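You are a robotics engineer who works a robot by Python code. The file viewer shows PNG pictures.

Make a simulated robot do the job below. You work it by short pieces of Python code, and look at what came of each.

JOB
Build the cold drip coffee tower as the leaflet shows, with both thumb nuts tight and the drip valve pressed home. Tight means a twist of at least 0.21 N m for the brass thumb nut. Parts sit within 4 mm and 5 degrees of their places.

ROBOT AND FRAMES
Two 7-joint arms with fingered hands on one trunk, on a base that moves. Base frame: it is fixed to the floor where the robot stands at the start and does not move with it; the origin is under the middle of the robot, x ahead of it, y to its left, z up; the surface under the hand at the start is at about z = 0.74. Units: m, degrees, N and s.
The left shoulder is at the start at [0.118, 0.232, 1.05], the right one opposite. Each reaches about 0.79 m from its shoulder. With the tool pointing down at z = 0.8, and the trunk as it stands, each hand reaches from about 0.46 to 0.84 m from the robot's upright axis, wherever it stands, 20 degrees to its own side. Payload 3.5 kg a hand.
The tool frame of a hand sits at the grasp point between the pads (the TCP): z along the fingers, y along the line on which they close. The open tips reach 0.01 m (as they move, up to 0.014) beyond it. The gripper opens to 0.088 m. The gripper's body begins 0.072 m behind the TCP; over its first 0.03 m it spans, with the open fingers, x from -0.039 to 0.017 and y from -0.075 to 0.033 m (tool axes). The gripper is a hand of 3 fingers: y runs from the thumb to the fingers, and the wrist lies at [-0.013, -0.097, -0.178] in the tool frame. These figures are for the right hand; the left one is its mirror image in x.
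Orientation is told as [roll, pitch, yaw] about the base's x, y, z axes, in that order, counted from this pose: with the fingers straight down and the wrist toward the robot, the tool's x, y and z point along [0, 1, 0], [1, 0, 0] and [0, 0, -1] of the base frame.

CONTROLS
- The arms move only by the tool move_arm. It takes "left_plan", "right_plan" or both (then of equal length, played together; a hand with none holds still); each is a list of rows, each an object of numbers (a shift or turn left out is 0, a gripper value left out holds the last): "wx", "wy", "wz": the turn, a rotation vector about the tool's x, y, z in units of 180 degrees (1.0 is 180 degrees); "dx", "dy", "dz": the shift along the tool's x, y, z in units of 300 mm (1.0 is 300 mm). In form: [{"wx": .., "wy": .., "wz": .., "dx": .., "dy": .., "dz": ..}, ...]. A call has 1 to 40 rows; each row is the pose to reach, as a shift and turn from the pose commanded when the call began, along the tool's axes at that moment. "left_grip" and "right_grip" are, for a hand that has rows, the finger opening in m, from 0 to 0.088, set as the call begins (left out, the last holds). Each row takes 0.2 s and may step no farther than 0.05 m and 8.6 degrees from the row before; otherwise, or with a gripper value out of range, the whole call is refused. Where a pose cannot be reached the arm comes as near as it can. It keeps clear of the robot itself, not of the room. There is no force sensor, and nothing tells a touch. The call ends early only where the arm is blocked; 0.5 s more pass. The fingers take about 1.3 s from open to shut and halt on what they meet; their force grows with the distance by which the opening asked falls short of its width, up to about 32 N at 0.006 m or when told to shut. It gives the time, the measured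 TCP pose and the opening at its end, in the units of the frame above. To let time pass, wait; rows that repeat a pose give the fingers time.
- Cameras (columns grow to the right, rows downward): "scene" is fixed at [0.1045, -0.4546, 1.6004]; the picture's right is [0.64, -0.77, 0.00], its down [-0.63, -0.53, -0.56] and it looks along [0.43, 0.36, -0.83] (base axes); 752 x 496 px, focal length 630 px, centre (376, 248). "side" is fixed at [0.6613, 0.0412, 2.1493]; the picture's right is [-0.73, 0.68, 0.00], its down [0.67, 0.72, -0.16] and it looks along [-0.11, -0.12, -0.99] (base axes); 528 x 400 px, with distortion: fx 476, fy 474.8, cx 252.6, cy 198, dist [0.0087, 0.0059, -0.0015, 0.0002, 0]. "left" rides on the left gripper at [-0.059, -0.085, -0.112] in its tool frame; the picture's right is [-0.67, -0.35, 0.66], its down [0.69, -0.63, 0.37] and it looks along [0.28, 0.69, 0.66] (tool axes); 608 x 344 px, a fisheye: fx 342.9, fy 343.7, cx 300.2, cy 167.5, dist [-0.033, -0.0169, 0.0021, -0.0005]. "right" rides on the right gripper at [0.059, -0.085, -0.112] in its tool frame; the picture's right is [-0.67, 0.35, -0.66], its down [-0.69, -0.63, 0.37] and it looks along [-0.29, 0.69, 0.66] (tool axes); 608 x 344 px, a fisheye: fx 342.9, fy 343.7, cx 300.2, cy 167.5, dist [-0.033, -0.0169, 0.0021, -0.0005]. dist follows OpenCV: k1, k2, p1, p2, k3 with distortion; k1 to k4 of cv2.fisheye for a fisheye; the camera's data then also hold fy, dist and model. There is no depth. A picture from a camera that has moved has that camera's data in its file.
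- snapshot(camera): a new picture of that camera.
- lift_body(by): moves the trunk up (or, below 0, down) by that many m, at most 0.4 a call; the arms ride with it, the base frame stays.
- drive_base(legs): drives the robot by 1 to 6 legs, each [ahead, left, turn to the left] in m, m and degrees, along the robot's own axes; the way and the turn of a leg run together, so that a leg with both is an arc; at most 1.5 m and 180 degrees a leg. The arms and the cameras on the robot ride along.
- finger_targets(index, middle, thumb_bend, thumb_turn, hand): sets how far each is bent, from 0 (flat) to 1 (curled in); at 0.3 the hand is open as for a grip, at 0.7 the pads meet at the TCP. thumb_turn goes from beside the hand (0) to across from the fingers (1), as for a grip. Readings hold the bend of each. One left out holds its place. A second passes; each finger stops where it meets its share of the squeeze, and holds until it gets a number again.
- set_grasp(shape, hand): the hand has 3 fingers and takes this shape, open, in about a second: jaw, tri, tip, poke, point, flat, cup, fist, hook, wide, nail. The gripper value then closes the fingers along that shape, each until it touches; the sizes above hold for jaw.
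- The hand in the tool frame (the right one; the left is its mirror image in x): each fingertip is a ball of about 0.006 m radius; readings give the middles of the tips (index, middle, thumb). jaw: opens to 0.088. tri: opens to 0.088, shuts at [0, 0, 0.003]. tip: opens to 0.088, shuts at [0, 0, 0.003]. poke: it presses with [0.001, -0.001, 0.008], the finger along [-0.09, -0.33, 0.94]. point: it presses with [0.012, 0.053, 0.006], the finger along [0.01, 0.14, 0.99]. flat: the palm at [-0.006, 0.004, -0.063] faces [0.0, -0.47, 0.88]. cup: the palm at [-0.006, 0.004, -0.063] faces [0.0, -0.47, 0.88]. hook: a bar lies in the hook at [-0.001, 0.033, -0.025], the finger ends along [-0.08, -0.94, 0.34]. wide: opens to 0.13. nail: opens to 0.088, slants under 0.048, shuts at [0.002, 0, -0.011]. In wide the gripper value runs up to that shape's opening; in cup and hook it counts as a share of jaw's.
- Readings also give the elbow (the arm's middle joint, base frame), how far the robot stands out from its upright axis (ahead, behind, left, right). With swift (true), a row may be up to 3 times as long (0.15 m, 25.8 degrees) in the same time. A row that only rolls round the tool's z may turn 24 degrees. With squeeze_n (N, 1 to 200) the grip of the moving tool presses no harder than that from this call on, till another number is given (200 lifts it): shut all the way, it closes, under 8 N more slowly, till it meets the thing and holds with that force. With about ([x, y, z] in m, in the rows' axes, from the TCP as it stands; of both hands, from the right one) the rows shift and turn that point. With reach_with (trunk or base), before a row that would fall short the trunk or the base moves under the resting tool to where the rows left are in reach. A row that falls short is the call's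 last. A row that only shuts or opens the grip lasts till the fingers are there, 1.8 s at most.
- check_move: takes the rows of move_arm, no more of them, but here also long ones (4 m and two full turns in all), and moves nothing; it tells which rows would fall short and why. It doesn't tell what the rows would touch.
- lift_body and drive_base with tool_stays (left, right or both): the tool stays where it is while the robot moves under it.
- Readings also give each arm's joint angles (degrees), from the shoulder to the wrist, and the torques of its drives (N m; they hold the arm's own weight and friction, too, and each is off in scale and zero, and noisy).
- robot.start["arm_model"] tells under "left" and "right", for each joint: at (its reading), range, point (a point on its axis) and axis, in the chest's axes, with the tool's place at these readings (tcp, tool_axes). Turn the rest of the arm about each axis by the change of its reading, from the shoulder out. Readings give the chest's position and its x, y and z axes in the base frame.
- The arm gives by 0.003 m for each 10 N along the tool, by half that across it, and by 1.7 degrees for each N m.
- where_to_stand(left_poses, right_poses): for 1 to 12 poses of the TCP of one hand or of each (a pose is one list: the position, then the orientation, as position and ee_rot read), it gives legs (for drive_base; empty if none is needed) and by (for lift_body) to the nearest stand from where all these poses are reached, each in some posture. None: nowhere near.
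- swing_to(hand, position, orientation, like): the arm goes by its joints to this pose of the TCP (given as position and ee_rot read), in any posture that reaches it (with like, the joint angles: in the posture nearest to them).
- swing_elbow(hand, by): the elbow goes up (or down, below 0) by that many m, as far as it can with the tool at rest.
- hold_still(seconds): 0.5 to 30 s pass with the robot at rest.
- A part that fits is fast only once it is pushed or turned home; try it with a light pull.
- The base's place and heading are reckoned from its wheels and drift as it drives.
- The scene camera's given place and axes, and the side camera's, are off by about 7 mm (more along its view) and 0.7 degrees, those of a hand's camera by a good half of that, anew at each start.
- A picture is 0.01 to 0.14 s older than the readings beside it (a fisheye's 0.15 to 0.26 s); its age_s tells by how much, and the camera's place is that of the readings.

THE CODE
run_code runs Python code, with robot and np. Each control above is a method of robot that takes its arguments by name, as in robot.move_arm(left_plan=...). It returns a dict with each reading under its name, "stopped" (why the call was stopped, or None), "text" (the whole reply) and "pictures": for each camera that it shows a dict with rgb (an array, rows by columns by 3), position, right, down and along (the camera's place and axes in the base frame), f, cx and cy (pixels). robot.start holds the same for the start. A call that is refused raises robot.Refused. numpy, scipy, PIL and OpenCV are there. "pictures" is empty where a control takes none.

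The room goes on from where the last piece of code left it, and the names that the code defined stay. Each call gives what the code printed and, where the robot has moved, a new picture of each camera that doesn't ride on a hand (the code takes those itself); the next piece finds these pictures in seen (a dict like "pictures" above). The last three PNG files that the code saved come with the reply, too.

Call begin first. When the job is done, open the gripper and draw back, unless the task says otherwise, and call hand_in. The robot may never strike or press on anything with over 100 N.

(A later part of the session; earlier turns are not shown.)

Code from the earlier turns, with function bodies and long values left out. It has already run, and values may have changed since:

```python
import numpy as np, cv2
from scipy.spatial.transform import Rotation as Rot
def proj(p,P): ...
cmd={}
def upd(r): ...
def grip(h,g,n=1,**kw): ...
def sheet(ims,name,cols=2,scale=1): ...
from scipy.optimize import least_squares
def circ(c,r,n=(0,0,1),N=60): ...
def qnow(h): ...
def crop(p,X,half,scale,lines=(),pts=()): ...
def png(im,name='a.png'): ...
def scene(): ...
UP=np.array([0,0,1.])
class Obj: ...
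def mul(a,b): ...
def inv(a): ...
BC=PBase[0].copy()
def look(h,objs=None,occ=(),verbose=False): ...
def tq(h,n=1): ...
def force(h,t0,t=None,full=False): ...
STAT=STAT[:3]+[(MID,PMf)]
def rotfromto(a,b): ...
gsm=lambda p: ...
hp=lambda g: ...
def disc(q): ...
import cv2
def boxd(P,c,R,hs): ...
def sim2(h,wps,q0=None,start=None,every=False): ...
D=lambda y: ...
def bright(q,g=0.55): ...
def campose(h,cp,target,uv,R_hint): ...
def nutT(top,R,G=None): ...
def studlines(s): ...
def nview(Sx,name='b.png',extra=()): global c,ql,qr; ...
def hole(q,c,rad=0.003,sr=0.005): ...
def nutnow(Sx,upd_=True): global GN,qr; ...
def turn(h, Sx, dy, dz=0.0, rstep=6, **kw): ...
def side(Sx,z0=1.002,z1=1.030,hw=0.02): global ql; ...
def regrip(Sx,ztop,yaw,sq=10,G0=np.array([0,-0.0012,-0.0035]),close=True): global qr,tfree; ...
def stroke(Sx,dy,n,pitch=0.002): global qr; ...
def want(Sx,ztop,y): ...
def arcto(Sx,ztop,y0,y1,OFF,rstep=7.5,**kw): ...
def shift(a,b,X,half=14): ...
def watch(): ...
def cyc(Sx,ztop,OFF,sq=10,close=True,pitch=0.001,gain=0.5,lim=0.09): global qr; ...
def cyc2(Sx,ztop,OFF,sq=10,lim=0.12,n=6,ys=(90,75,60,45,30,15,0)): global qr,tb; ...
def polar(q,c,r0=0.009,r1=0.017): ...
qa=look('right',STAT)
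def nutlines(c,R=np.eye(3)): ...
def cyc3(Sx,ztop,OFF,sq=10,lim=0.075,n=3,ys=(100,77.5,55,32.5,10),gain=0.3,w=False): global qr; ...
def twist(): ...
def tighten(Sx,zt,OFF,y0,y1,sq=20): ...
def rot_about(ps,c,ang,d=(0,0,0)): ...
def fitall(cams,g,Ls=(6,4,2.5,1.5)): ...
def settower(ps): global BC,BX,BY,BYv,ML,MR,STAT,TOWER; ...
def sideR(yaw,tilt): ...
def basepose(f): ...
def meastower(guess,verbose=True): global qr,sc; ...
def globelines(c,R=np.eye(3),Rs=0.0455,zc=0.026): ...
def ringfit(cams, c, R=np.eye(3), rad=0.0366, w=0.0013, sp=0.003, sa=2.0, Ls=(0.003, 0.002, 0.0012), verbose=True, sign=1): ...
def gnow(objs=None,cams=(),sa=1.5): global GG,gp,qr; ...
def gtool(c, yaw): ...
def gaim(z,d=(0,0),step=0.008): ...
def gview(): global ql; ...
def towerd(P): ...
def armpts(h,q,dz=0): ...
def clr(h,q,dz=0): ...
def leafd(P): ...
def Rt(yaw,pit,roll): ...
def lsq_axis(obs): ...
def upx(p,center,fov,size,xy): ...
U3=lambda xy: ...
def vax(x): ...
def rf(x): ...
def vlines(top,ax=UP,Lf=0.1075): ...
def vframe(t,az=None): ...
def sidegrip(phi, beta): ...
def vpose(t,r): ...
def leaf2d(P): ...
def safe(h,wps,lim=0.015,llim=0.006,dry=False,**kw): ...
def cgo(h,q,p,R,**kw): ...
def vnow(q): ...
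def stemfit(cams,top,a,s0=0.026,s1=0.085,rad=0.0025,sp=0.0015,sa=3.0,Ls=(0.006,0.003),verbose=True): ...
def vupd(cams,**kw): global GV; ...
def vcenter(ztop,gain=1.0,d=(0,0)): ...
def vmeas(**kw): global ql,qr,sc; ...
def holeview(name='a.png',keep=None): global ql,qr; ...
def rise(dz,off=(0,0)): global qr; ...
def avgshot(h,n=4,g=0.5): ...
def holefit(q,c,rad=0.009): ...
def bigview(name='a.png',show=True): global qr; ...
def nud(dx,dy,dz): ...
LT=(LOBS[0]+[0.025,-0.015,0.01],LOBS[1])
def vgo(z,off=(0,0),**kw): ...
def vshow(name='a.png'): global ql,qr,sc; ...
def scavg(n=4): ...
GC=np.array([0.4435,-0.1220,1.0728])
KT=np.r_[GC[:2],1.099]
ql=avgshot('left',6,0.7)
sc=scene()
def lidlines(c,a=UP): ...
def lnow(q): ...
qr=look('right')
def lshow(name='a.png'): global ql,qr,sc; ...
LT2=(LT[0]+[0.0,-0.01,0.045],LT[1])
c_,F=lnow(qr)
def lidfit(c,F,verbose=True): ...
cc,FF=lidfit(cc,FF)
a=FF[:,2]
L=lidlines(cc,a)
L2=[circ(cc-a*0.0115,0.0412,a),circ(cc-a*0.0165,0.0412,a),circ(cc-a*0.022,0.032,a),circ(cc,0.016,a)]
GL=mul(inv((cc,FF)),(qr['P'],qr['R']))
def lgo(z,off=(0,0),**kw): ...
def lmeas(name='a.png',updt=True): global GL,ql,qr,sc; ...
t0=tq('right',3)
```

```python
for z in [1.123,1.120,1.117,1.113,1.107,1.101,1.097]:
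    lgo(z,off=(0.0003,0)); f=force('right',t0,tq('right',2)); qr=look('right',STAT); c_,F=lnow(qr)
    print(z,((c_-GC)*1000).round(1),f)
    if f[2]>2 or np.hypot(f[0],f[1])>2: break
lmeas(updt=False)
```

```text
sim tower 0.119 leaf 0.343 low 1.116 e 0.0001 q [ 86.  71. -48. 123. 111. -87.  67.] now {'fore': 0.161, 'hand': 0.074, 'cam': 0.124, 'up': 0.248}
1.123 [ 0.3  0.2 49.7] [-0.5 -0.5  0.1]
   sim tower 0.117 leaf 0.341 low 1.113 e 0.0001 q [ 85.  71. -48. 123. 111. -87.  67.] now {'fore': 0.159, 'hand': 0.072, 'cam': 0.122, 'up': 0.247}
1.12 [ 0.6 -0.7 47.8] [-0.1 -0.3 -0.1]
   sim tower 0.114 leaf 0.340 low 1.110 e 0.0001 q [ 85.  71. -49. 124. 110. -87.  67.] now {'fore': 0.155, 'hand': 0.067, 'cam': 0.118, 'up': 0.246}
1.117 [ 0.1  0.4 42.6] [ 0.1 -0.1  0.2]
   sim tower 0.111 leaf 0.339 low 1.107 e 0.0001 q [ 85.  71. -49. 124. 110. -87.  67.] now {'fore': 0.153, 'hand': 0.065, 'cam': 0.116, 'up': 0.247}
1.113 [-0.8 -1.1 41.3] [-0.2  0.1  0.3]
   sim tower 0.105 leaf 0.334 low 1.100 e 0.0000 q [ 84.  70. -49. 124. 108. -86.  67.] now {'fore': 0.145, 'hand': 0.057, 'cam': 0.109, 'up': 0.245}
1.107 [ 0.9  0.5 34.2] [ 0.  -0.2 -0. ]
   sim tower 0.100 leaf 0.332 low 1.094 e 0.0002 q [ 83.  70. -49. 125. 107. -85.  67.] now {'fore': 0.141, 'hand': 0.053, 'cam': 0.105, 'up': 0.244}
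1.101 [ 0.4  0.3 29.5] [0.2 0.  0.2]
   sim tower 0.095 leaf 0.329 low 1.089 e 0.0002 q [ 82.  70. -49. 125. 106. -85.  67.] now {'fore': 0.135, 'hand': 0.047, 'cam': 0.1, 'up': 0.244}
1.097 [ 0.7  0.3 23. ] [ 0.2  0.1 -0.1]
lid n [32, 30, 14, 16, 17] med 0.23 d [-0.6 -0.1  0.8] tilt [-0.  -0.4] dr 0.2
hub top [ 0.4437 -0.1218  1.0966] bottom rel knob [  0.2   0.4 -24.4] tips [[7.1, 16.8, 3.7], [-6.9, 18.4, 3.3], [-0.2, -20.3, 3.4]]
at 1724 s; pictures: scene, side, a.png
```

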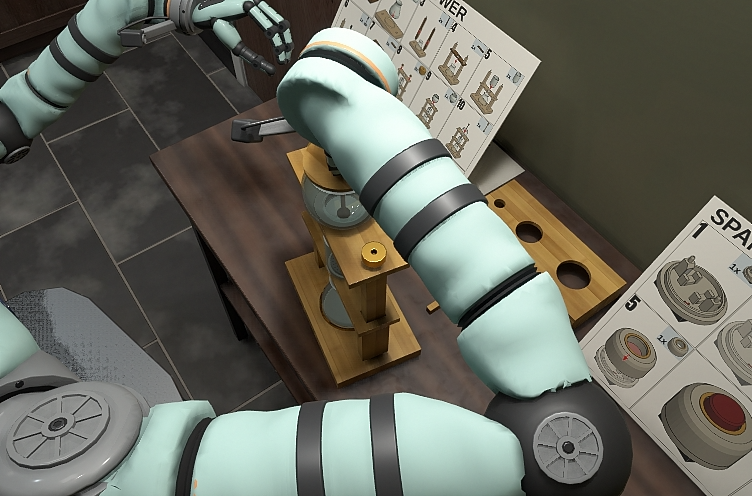

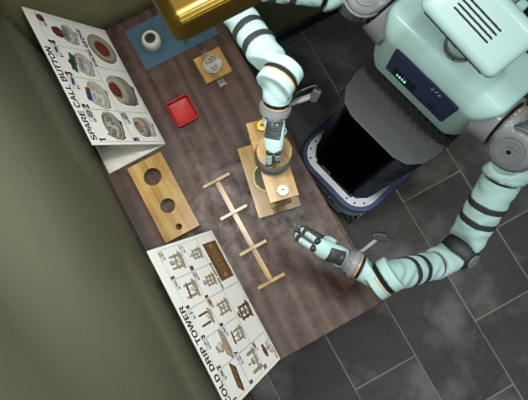

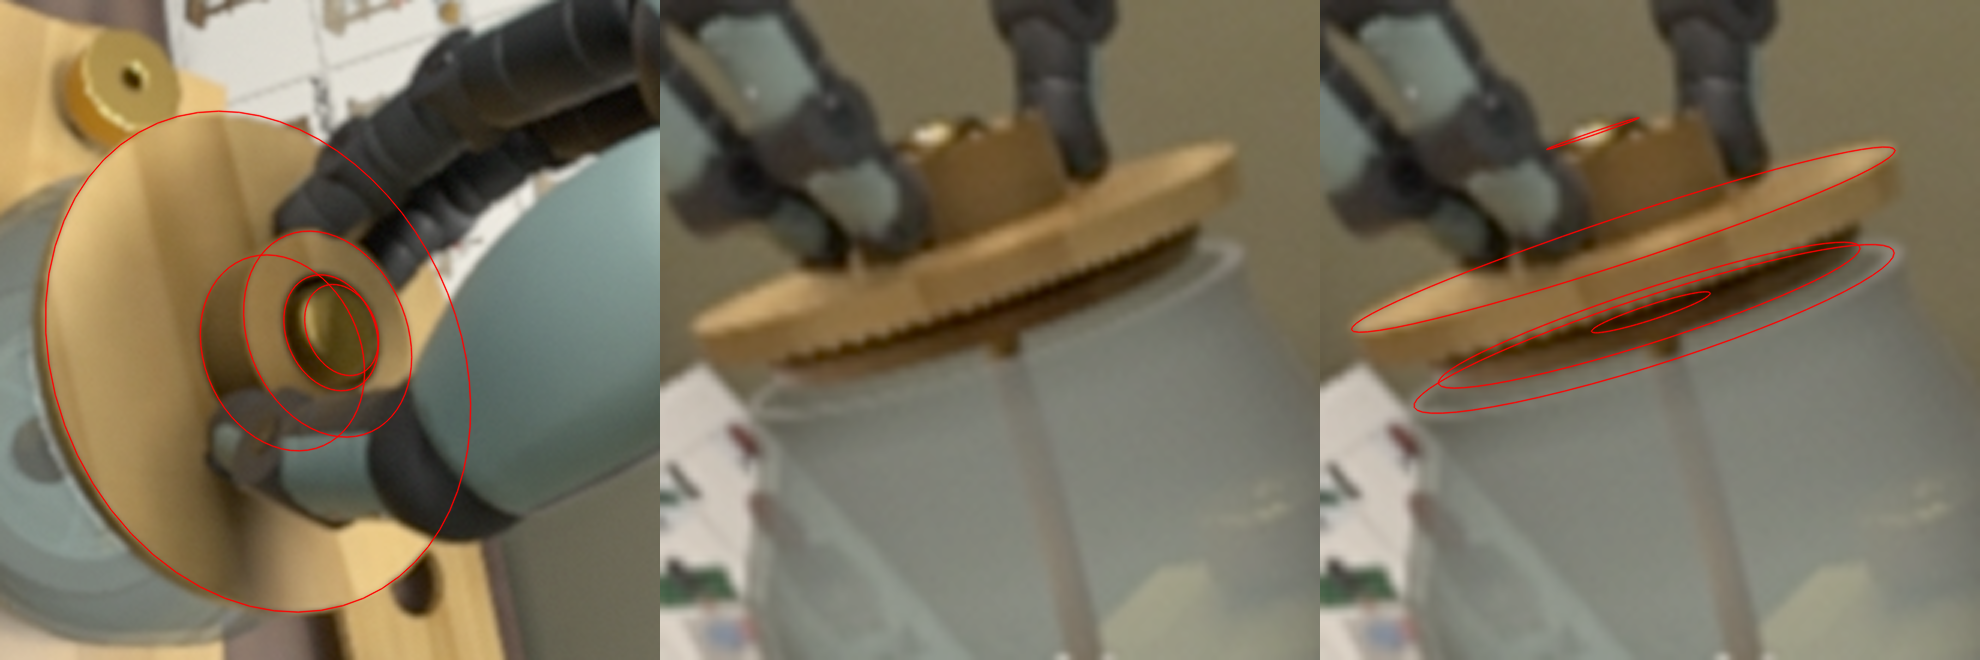

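```python
for z in [1.093,1.091,1.0893,1.088,1.087]:
    lgo(z,off=(0.0002,0)); f=force('right',t0,tq('right',2)); qr=look('right',STAT); c_,F=lnow(qr)
    print(z,((c_-GC)*1000).round(1),f)
    if f[2]>1.8 or np.hypot(f[0],f[1])>2: break
lmeas(updt=False)
```

```text
sim tower 0.093 leaf 0.328 low 1.086 e 0.0001 q [ 82.  70. -49. 125. 106. -85.  67.] now {'fore': 0.134, 'hand': 0.045, 'cam': 0.099, 'up': 0.244}
1.093 [-0.7 -0.9 21.2] [ 0.5  0.3 -0.6]
   sim tower 0.090 leaf 0.326 low 1.083 e 0.0002 q [ 82.  70. -50. 125. 105. -85.  67.] now {'fore': 0.131, 'hand': 0.042, 'cam': 0.096, 'up': 0.242}
1.091 [ 0.8  0.3 17.6] [ 0.1 -0.2  0.2]
   sim tower 0.089 leaf 0.326 low 1.082 e 0.0001 q [ 81.  70. -50. 126. 104. -84.  67.] now {'fore': 0.13, 'hand': 0.041, 'cam': 0.096, 'up': 0.244}
1.0893 [ 0.2 -0.2 15.7] [ 0.6  0.5 -0.4]
   sim tower 0.089 leaf 0.326 low 1.081 e 0.0001 q [ 79.  69. -48. 126. 104. -86.  67.] now {'fore': 0.129, 'hand': 0.04, 'cam': 0.094, 'up': 0.243}
1.088 [ 0.7  0.2 15.9] [ 0.4  0.2 -0. ]
   sim tower 0.087 leaf 0.326 low 1.080 e 0.0001 q [ 79.  69. -48. 126. 103. -85.  67.] now {'fore': 0.129, 'hand': 0.04, 'cam': 0.094, 'up': 0.243}
1.087 [-0.2 -0.5 15.4] [1.7 1.  2.4]
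lid n [32, 26, 18, 16, 18] med 0.27 d [-0.4  0.1  1. ] tilt [-0.1 -0.1] dr 0.2
hub top [ 0.4429 -0.1224  1.0892] bottom rel knob [ -0.5  -0.4 -31.8] tips [[6.9, 17.6, 4.0], [-7.0, 20.1, 2.4], [-0.2, -20.3, 3.4]]
at 1735 s; pictures: scene, side, a.png
```

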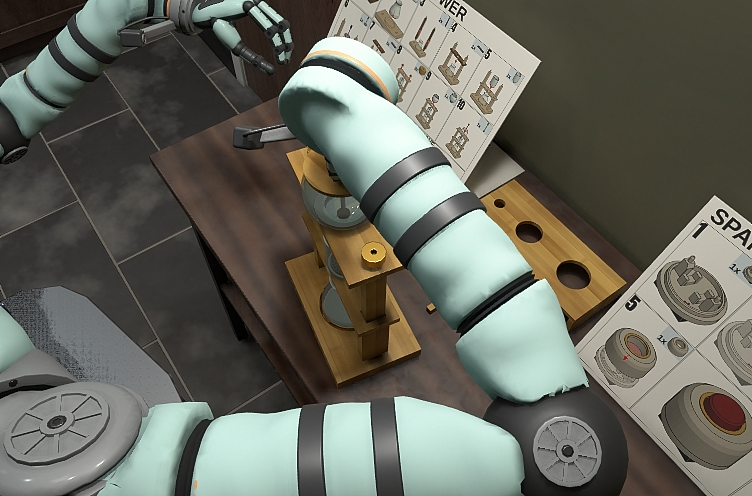

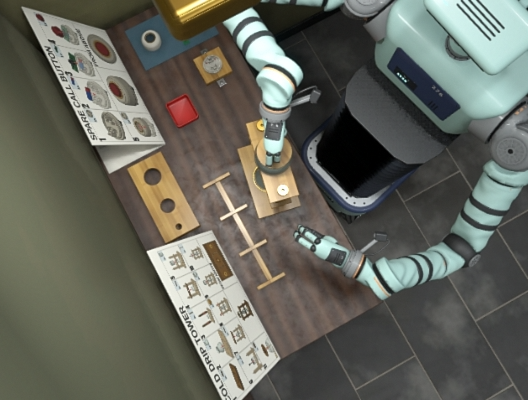

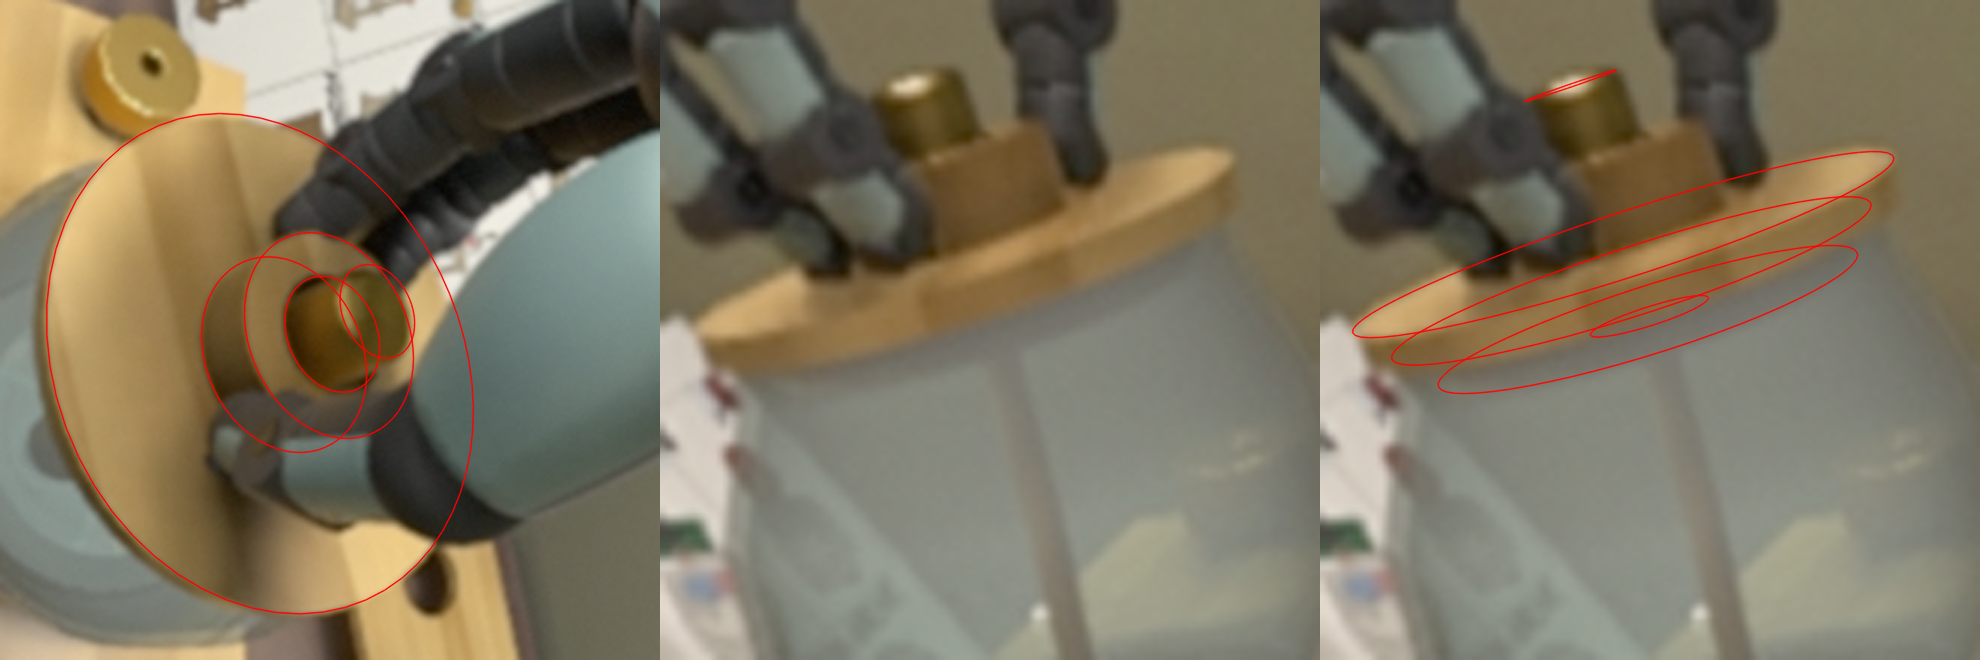

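```python
nud(0.3,0.2,0.9)
grip('right',0.046)
safe('right',[(cmd['right'][0]+[0,0,0.025],None),(np.r_[GC[:2],1.16],D(35))],step=0.008)
qr=look('right',STAT); ql=look('left',STAT); sc=scene()
cc,FF=lidfit(np.r_[GC[:2],1.0893],np.eye(3)); a=FF[:,2]; print(cc,(cc-GC)*1000)
L=lidlines(cc,a)+[circ(KT,0.007)]
sheet([crop(bright(qr,0.7),cc,110,3,lines=L),crop(bright(ql,0.7),cc-a*0.04,82,4),crop(sc,cc-a*0.03,66,5)],'a.png',cols=3)
```

```text
sim tower 0.088 leaf 0.326 low 1.080 e 0.0001 q [ 79.  69. -48. 126. 104. -85.  67.] now {'fore': 0.129, 'hand': 0.04, 'cam': 0.094, 'up': 0.243}
F [ 0.6  0.4 -0.6]
right t 1737.8 pos [ 0.4425 -0.1185  1.0867] rpy [2.5, -0.8, 35.4] gap 0.0467 err mm [-0.   0.7  0.4] deg [0.2 0.3 0.4]
   q [79.4, 69.6, -48.1, 126.2, 104.6, -85.5, 67.4] tq [11.46, 3.98, 4.99, 0.18, -0.22, 0.07, 0.0] bend [0.49, 0.49, 0.5, 1.0] elbow [0.2756, -0.4556, 1.1975]
right t 1740.4 pos [ 0.4413 -0.1234  1.1607] rpy [0.2, 0.1, 35.3] gap 0.0462 err mm [-2.2 -1.4  0.7] deg [0.1 0.2 0.3]
   q [91.8, 70.2, -48.4, 120.3, 118.1, -93.8, 67.6] tq [11.49, 3.26, 4.93, -0.19, -0.3, 0.01, -0.01] bend [0.49, 0.49, 0.5, 1.0] elbow [0.2733, -0.4454, 1.2459]
   sim tower 0.099 leaf 0.332 low 1.093 e 0.0002 q [ 91.  70. -48. 120. 117. -94.  67.] now {'fore': 0.197, 'hand': 0.112, 'cam': 0.159, 'up': 0.255}
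lid n [30, 26, 23, 15, 18] med 0.27 d [-0.5 -0.2 -0.3] tilt [ 0.3 -0.3] dr 0.2
[ 0.443  -0.1222  1.089 ] [-0.4957 -0.2249 16.1884]
at 1741 s; pictures: scene, side, a.png
```

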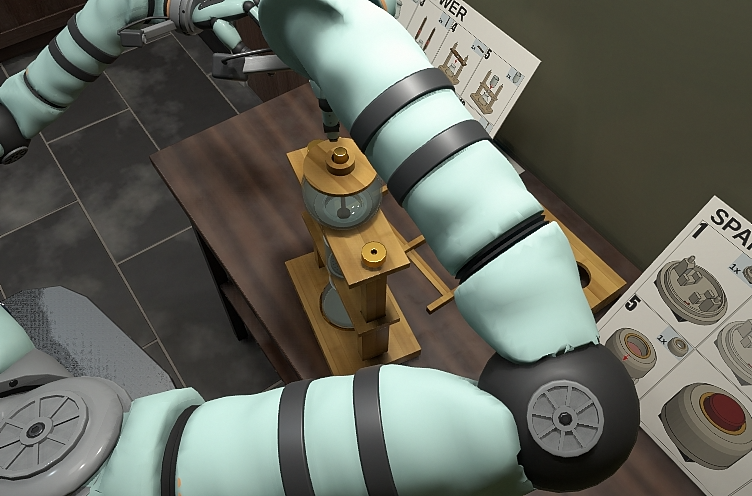

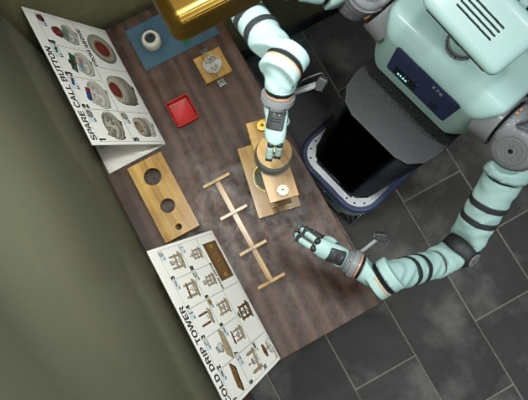

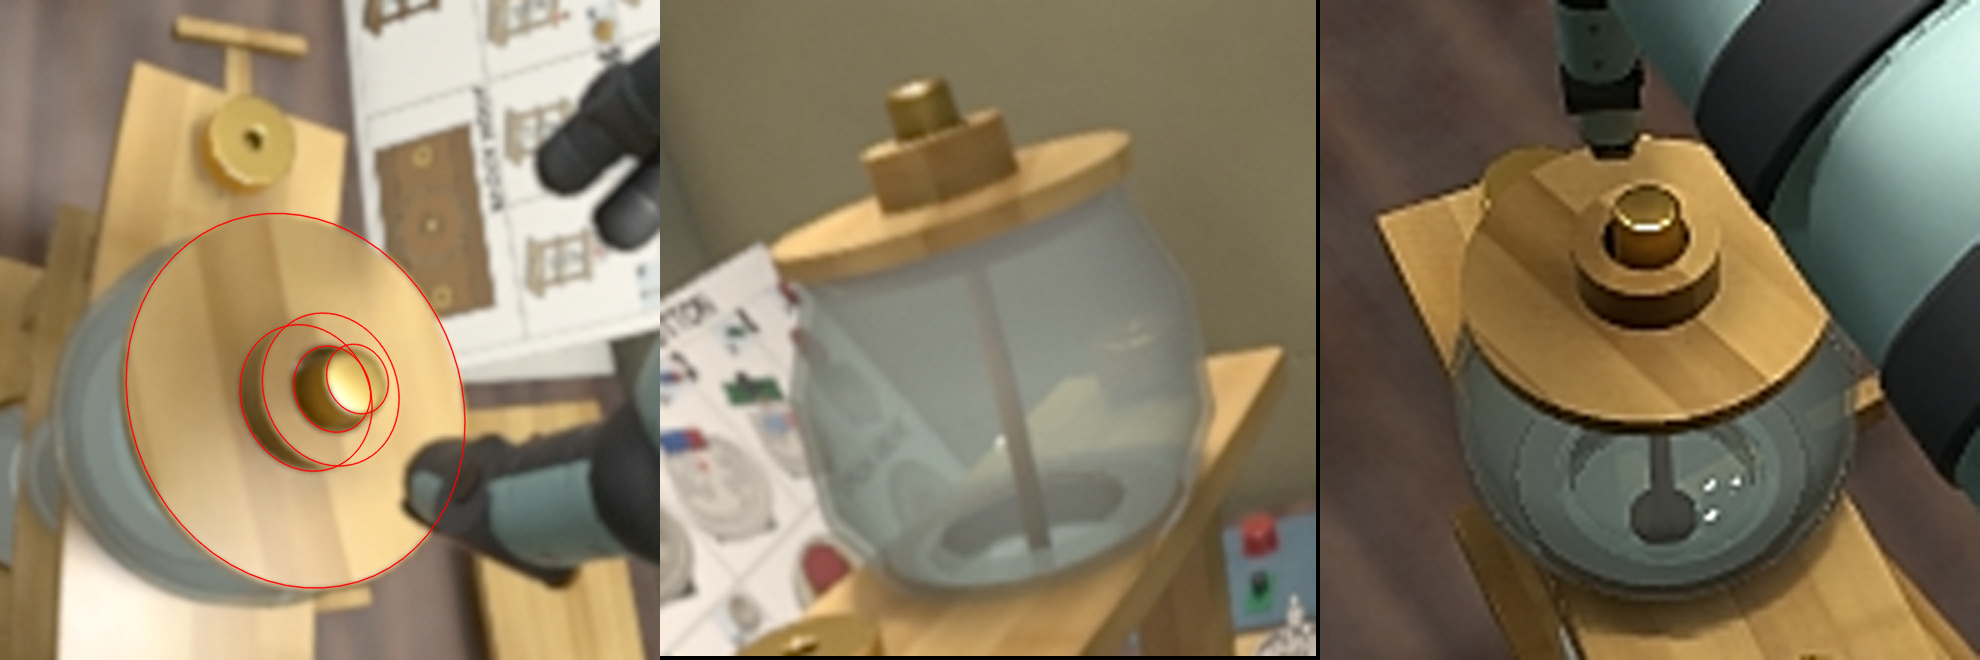

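```python
safe('right',[(np.array([0.43,-0.24,1.17]),D(30)),(np.array([0.40,-0.40,1.10]),D(25))],quiet=True)
safe('left',[(LT[0]+[-0.01,0.04,-0.05],LT[1])],quiet=True)
sc=scene(); ql=avgshot('left',3,0.7); qr=avgshot('right',3,0.7)
s0=robot.start['pictures']
png(np.vstack([np.hstack([s0['scene']['rgb'],sc['rgb']])]),'a.png')
png(np.vstack([cv2.resize(ql['rgb'],None,fx=2,fy=2,interpolation=cv2.INTER_CUBIC),cv2.resize(qr['rgb'],None,fx=2,fy=2,interpolation=cv2.INTER_CUBIC)]),'b.png')
sd=robot.snapshot(camera='side')['pictures']['side']['rgb']
png(cv2.resize(np.hstack([s0['side']['rgb'],sd]),None,fx=1.8,fy=1.8,interpolation=cv2.INTER_CUBIC),'c.png')
```

```text
sim tower 0.156 leaf 0.294 low 1.095 e 0.0000 q [ 60. 123. -52. 118. 138. -53.   1.] now {'fore': 0.311, 'hand': 0.228, 'cam': 0.248, 'up': 0.284}
   sim tower 0.179 leaf 0.272 low 0.951 e 0.0000 q [ 29.  28.  -5.  97. 118. -68. -15.] now {'fore': 0.264, 'hand': 0.169, 'cam': 0.206, 'up': 0.399}
at 1749 s; pictures: scene, side, a.png, b.png, c.png
```

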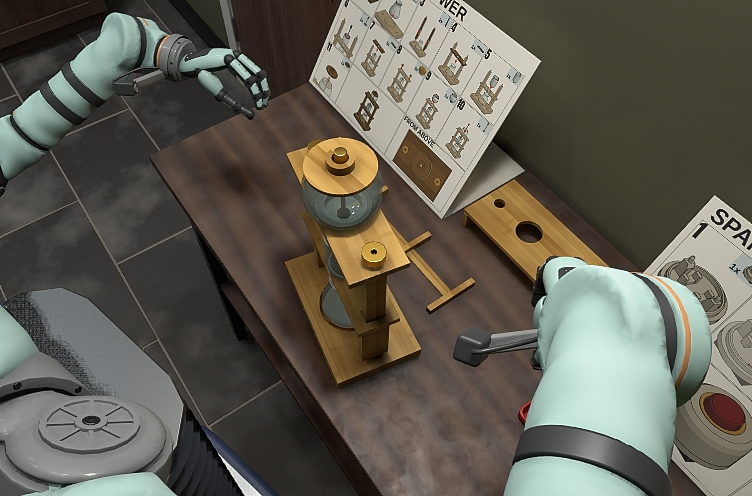

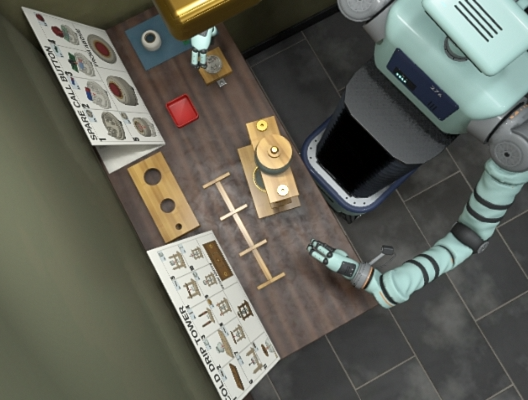

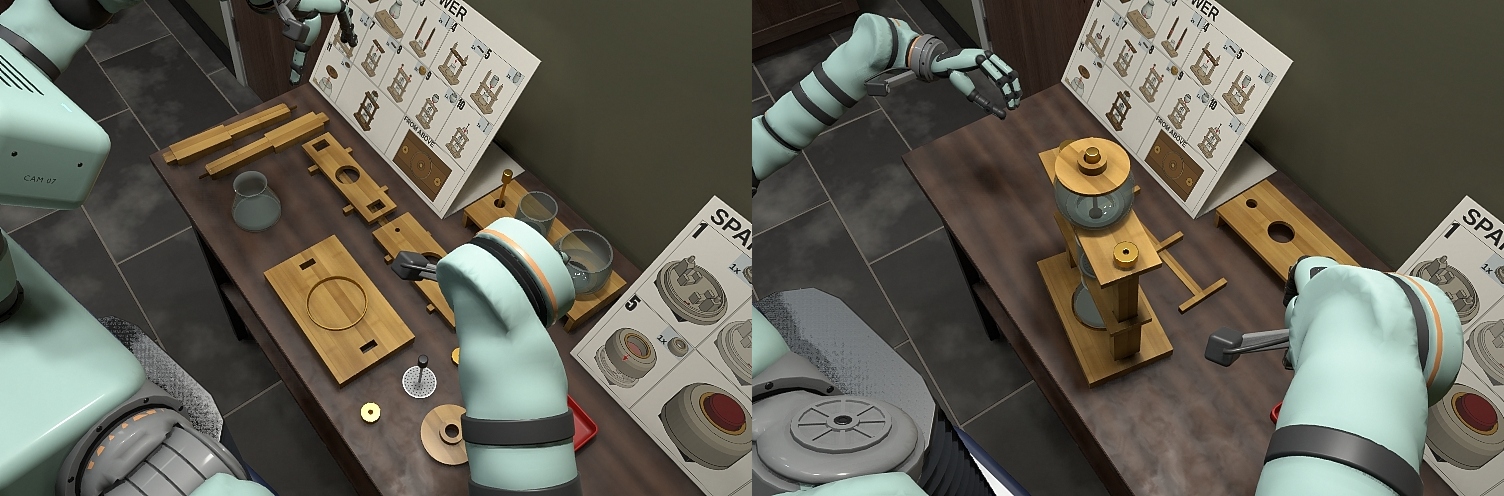

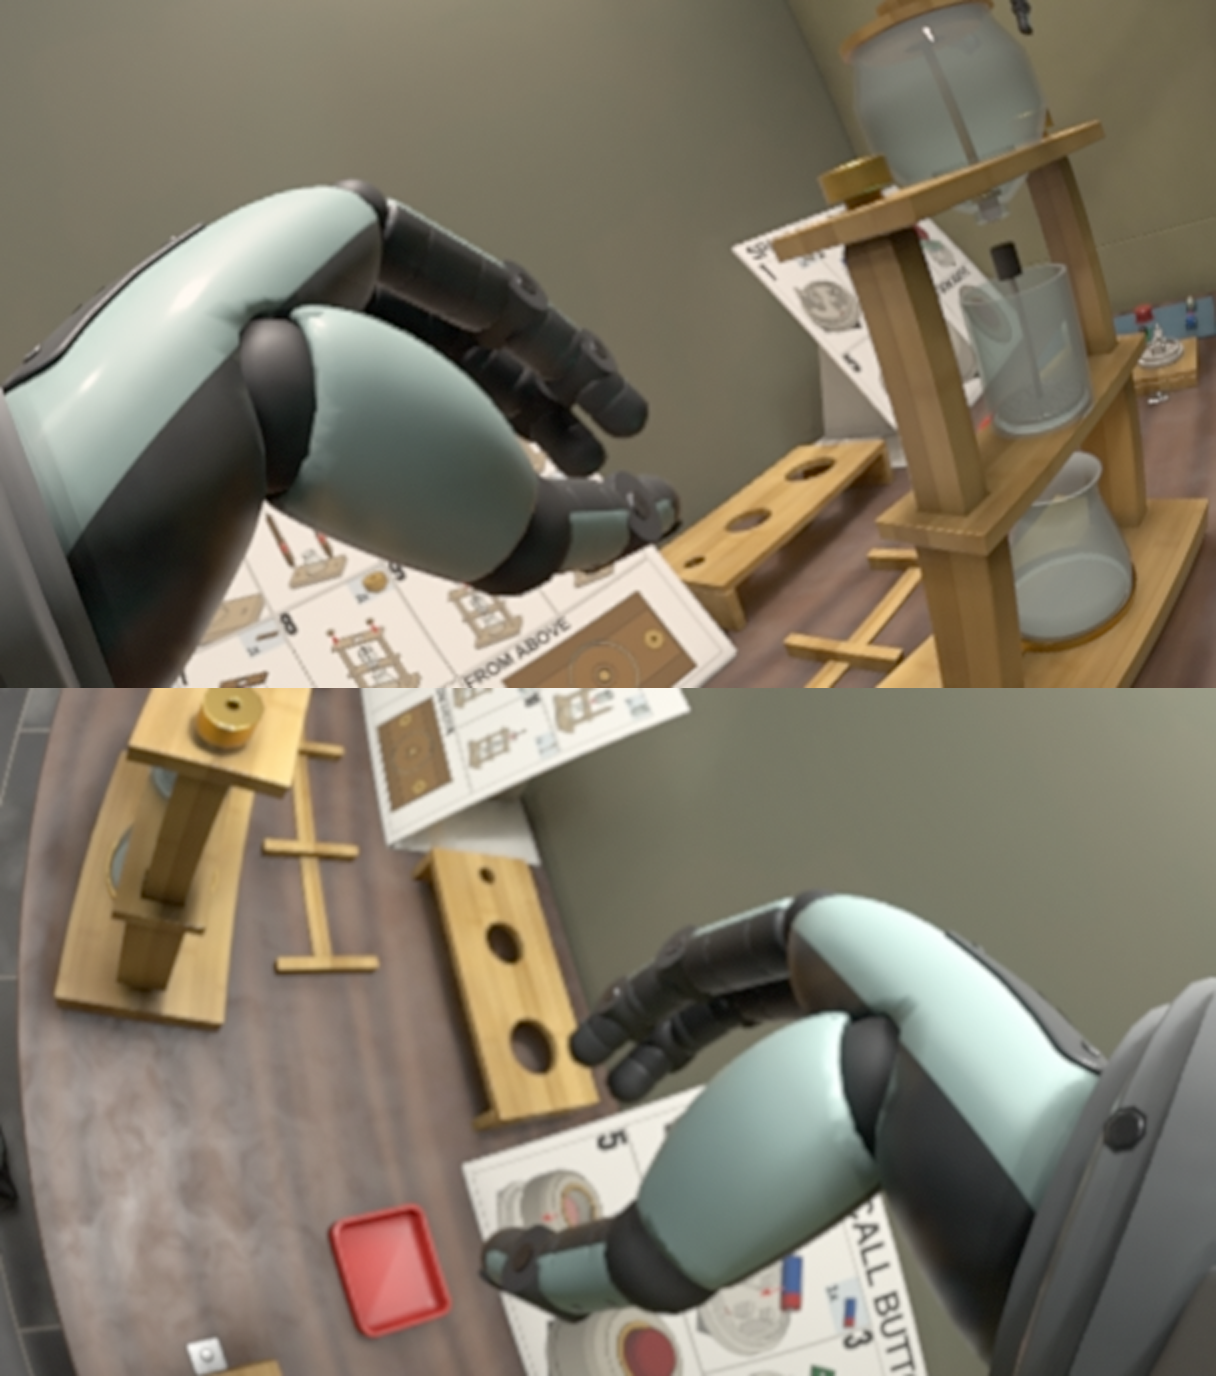

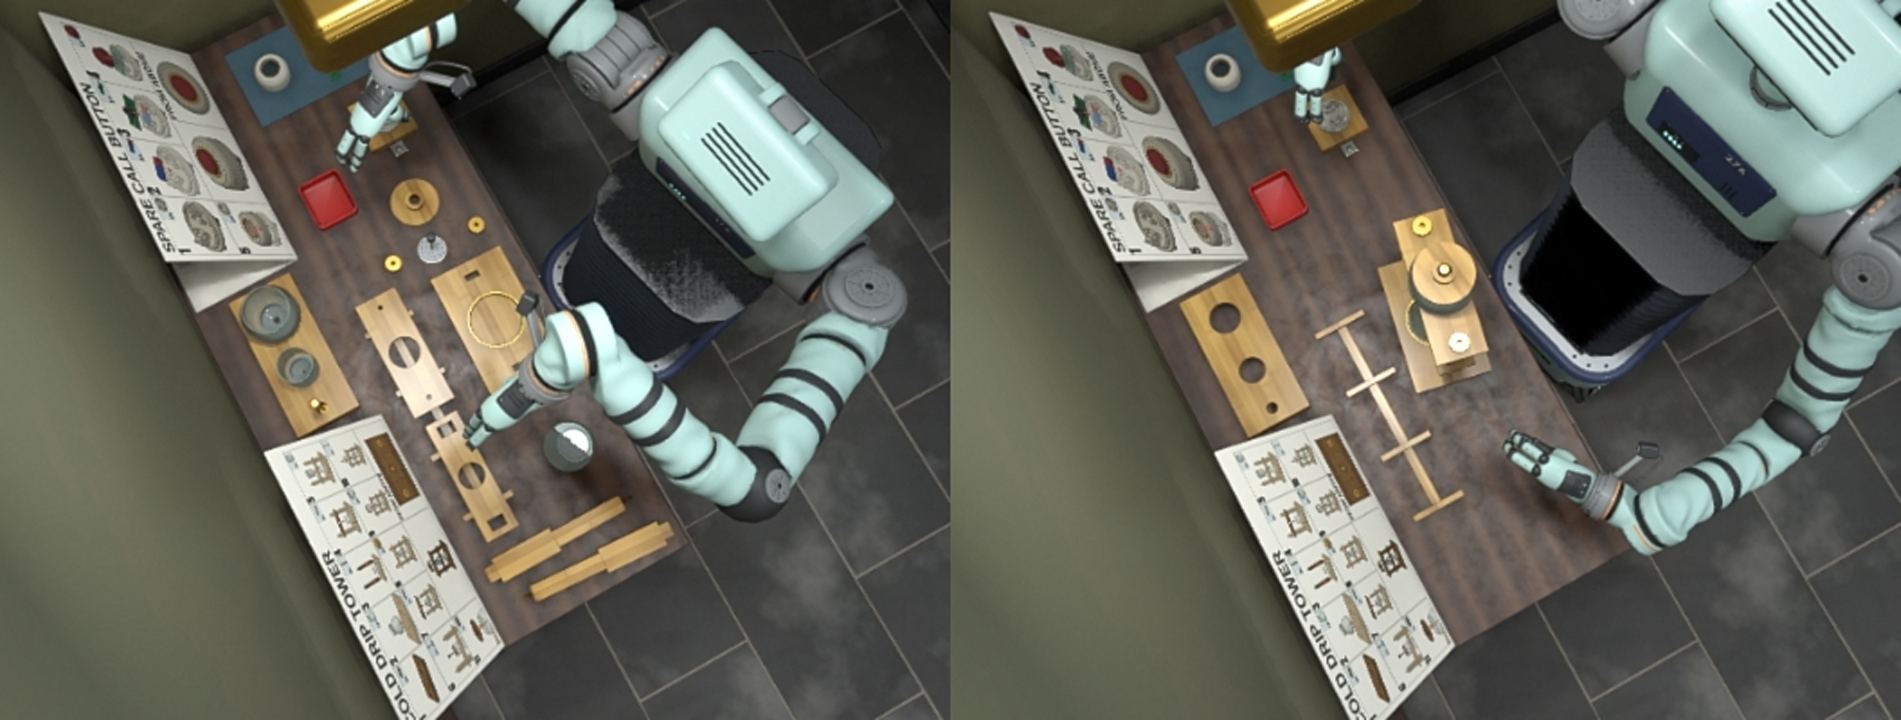

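```python
Rz=Rot.from_rotvec([0,0,np.radians(22)]).as_matrix()
cp=np.array([0.335,0.115,0.93])
p,R=campose('left',cp,np.r_[BC[:2],0.89],(470,170),Rz@LT[1]); print(p,R)
safe('left',[(p,R)],dry=True)
safe('left',[(p,R)],quiet=True)
ql=avgshot('left',4,0.7); qa=look('left',STAT); qa['rgb']=ql['rgb']
axis=np.array([np.r_[BC[:2],z] for z in np.linspace(0.76,1.1,30)])
sheet([crop(qa,np.r_[BC[:2],0.90],170,3),crop(qa,np.r_[BC[:2],0.90],170,3,lines=[axis])],'a.png',cols=2)
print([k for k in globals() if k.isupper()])
```

```text
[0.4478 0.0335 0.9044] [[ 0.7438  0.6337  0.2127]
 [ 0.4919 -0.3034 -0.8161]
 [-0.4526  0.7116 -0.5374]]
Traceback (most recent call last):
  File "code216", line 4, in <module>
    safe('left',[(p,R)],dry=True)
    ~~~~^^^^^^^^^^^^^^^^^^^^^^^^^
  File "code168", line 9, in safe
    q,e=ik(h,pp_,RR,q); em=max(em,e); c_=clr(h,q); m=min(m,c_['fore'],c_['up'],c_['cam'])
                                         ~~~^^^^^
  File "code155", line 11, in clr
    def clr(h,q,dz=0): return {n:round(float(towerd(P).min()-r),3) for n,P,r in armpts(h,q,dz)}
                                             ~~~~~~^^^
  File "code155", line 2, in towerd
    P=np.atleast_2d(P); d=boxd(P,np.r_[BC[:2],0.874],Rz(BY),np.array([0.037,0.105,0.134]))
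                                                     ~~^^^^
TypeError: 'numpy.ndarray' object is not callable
at 1749 s; pictures: none, as the robot has not moved
```

```python
Rz=lambda d: Rot.from_rotvec([0,0,np.radians(d)]).as_matrix()
print(clr('left',qnow('left')))
safe('left',[(p,R)],dry=True)
safe('left',[(p,R)],quiet=True)
ql=avgshot('left',4,0.7); qa=look('left',STAT); qa['rgb']=ql['rgb']
axis=np.array([np.r_[BC[:2],z] for z in np.linspace(0.76,1.1,30)])
sheet([crop(qa,np.r_[BC[:2],0.90],170,3),crop(qa,np.r_[BC[:2],0.90],170,3,lines=[axis])],'a.png',cols=2)
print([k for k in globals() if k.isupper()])
```

```text
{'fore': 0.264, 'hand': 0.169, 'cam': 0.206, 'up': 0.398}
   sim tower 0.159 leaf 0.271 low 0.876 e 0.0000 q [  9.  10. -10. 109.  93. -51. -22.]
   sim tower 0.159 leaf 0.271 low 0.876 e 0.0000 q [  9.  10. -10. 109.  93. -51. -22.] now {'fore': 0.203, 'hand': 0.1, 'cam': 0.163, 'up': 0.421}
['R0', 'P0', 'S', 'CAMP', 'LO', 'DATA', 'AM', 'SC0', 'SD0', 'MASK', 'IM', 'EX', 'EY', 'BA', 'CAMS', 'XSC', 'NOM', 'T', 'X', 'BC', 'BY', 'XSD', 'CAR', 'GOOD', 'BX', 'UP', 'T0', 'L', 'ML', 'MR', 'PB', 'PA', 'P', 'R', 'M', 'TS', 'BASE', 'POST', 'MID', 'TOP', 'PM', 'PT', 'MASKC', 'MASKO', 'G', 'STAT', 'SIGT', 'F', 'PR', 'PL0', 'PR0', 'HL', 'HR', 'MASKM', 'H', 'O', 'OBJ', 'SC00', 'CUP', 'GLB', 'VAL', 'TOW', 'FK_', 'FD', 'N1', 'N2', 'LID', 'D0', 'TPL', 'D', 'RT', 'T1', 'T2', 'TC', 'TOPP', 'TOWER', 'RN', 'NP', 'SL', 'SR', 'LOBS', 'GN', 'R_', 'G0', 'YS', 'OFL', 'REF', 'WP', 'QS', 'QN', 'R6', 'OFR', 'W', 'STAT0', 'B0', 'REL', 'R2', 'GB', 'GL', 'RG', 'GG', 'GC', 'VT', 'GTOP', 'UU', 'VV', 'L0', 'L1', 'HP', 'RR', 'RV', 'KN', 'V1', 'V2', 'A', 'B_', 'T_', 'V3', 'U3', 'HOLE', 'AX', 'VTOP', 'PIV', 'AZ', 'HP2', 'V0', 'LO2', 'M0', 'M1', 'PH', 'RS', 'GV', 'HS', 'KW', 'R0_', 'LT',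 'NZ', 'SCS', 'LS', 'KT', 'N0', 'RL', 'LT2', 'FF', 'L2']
at 1752 s; pictures: scene, side
```

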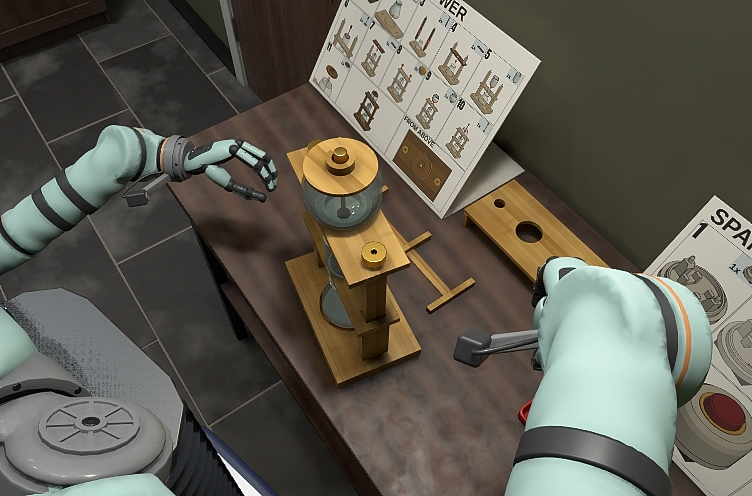

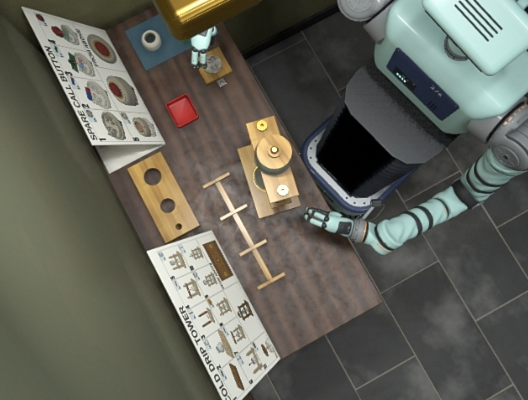

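View a.png

```text
The path a.png is not an absolute path, it should start with `/`. Maybe you meant /a.png?
```

```python
im=cv2.resize(qa['rgb'],None,fx=3,fy=3,interpolation=cv2.INTER_CUBIC)
uv=((proj(qa,axis)+0.5)*3).astype(np.int32); cv2.polylines(im,[uv],False,(255,0,0),1)
png(im[:,700:],'final_left.png')
```

```text
at 1752 s; pictures: final_left.png
```

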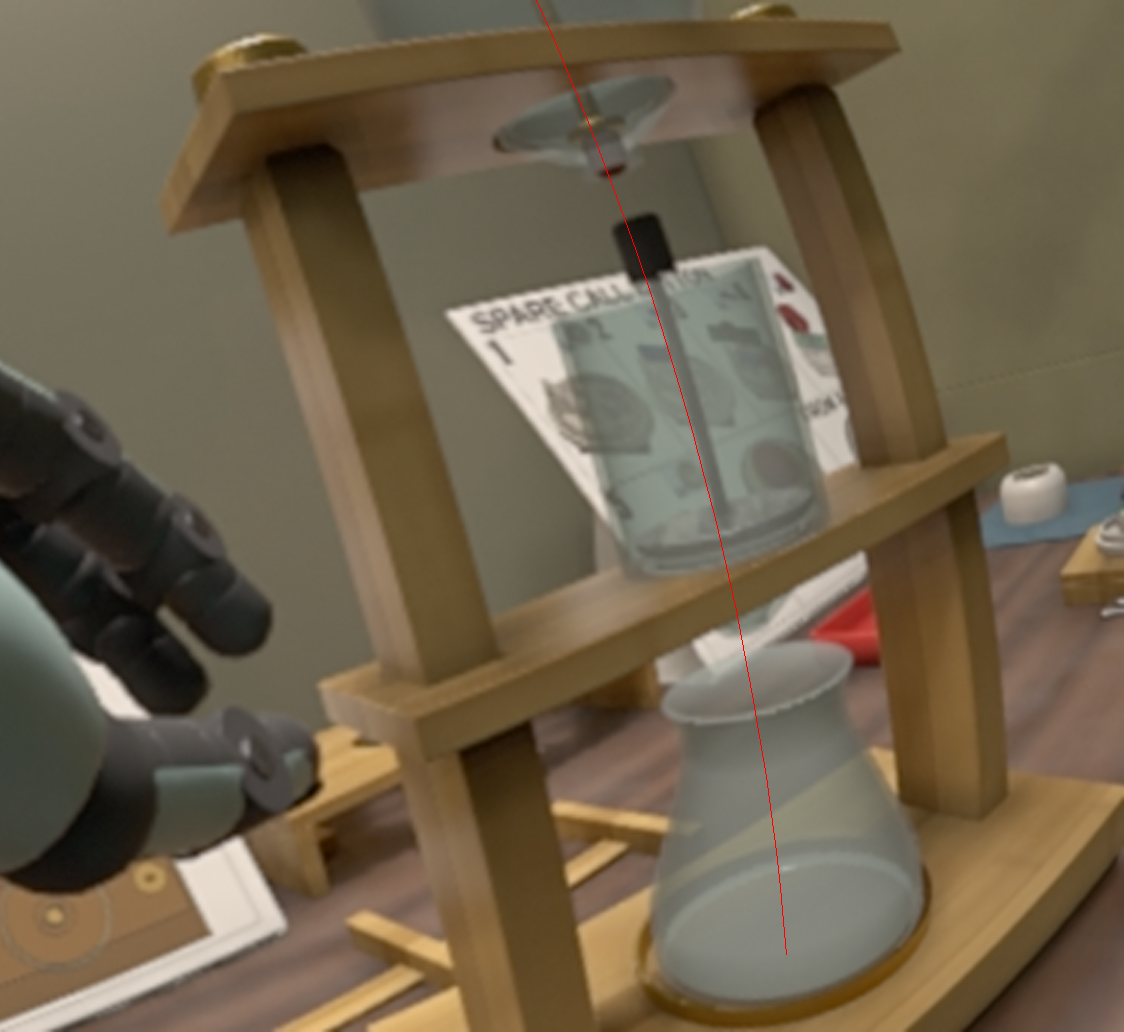

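```python
safe('left',[(cmd['left'][0]+[0.0,0.07,0.04],None),(np.array([0.47,0.20,1.0]),LT[1])],quiet=True)
grip('left',0.08); grip('right',0.08)
upd(robot.hold_still(seconds=3))
sc=scene(); ql=look('left',STAT)
sheet([crop(sc,np.r_[BC[:2],0.95],140,3)],'last.png',cols=1); png(cv2.resize(bright(ql,0.7)['rgb'],None,fx=2,fy=2,interpolation=cv2.INTER_CUBIC),'last2.png')
```

```text
sim tower 0.168 leaf 0.277 low 0.883 e 0.0000 q [ 21.  39.   4. 101. 134. -75. -15.] now {'fore': 0.363, 'hand': 0.263, 'cam': 0.309, 'up': 0.436}
left t 1755.6 pos [0.4728 0.2002 0.9999] rpy [-34.1, -42.8, -42.2] gap 0.0795 err mm [ 2.8  0.2 -0.1] deg [-0. -0. -0.]
   q [20.7, 40.6, 3.5, 101.5, 134.8, -73.6, -15.8] tq [9.87, 6.0, 3.14, 1.72, 0.58, 0.62, -0.02] bend [0.34, 0.34, 0.32, 0.98] elbow [0.1554, 0.4302, 0.9435]
right t 1756.4 pos [ 0.4026 -0.3983  1.0999] rpy [-0.2, 0.3, 25.3] gap 0.078 err mm [ 2.6  1.7 -0.1] deg [-0.3  0.2  0.3]
   q [59.6, 123.7, -50.8, 118.6, 138.2, -54.3, 1.9] tq [4.7, 5.62, 5.23, -0.92, 0.14, 0.2, -0.04] bend [0.34, 0.34, 0.35, 0.98] elbow [0.036, -0.5059, 1.3035]
at 1760 s; pictures: scene, side, last.png, last2.png
```

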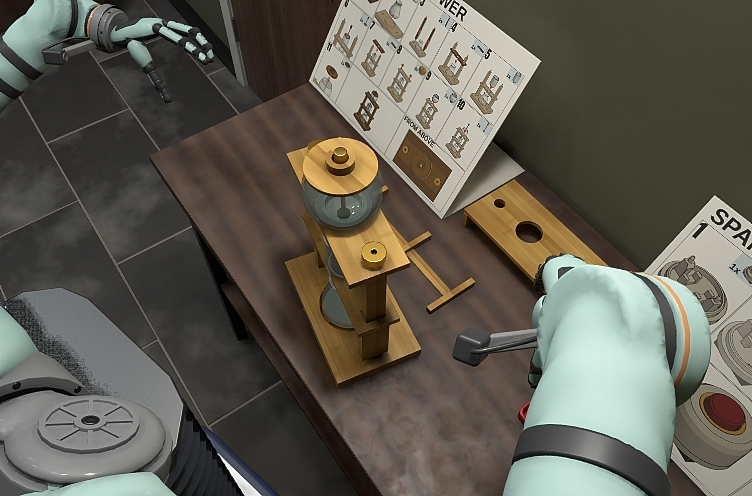

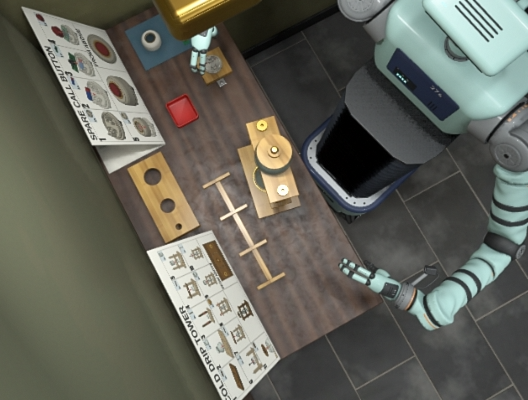

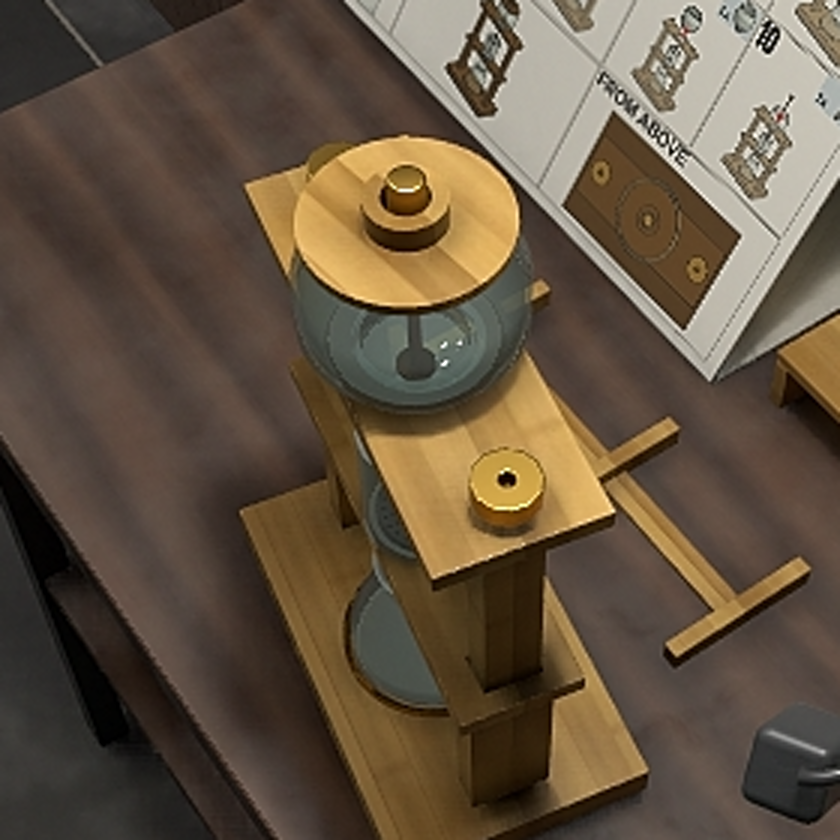

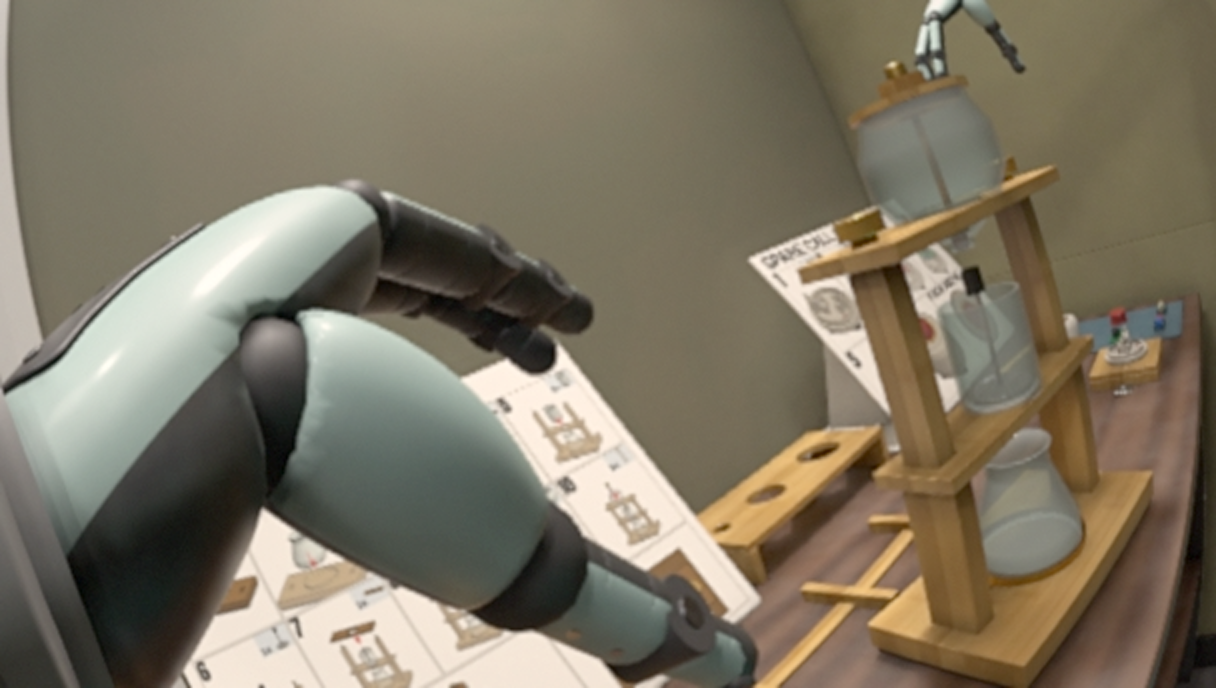

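Request:
hand_in()

```text
Handed in.
```

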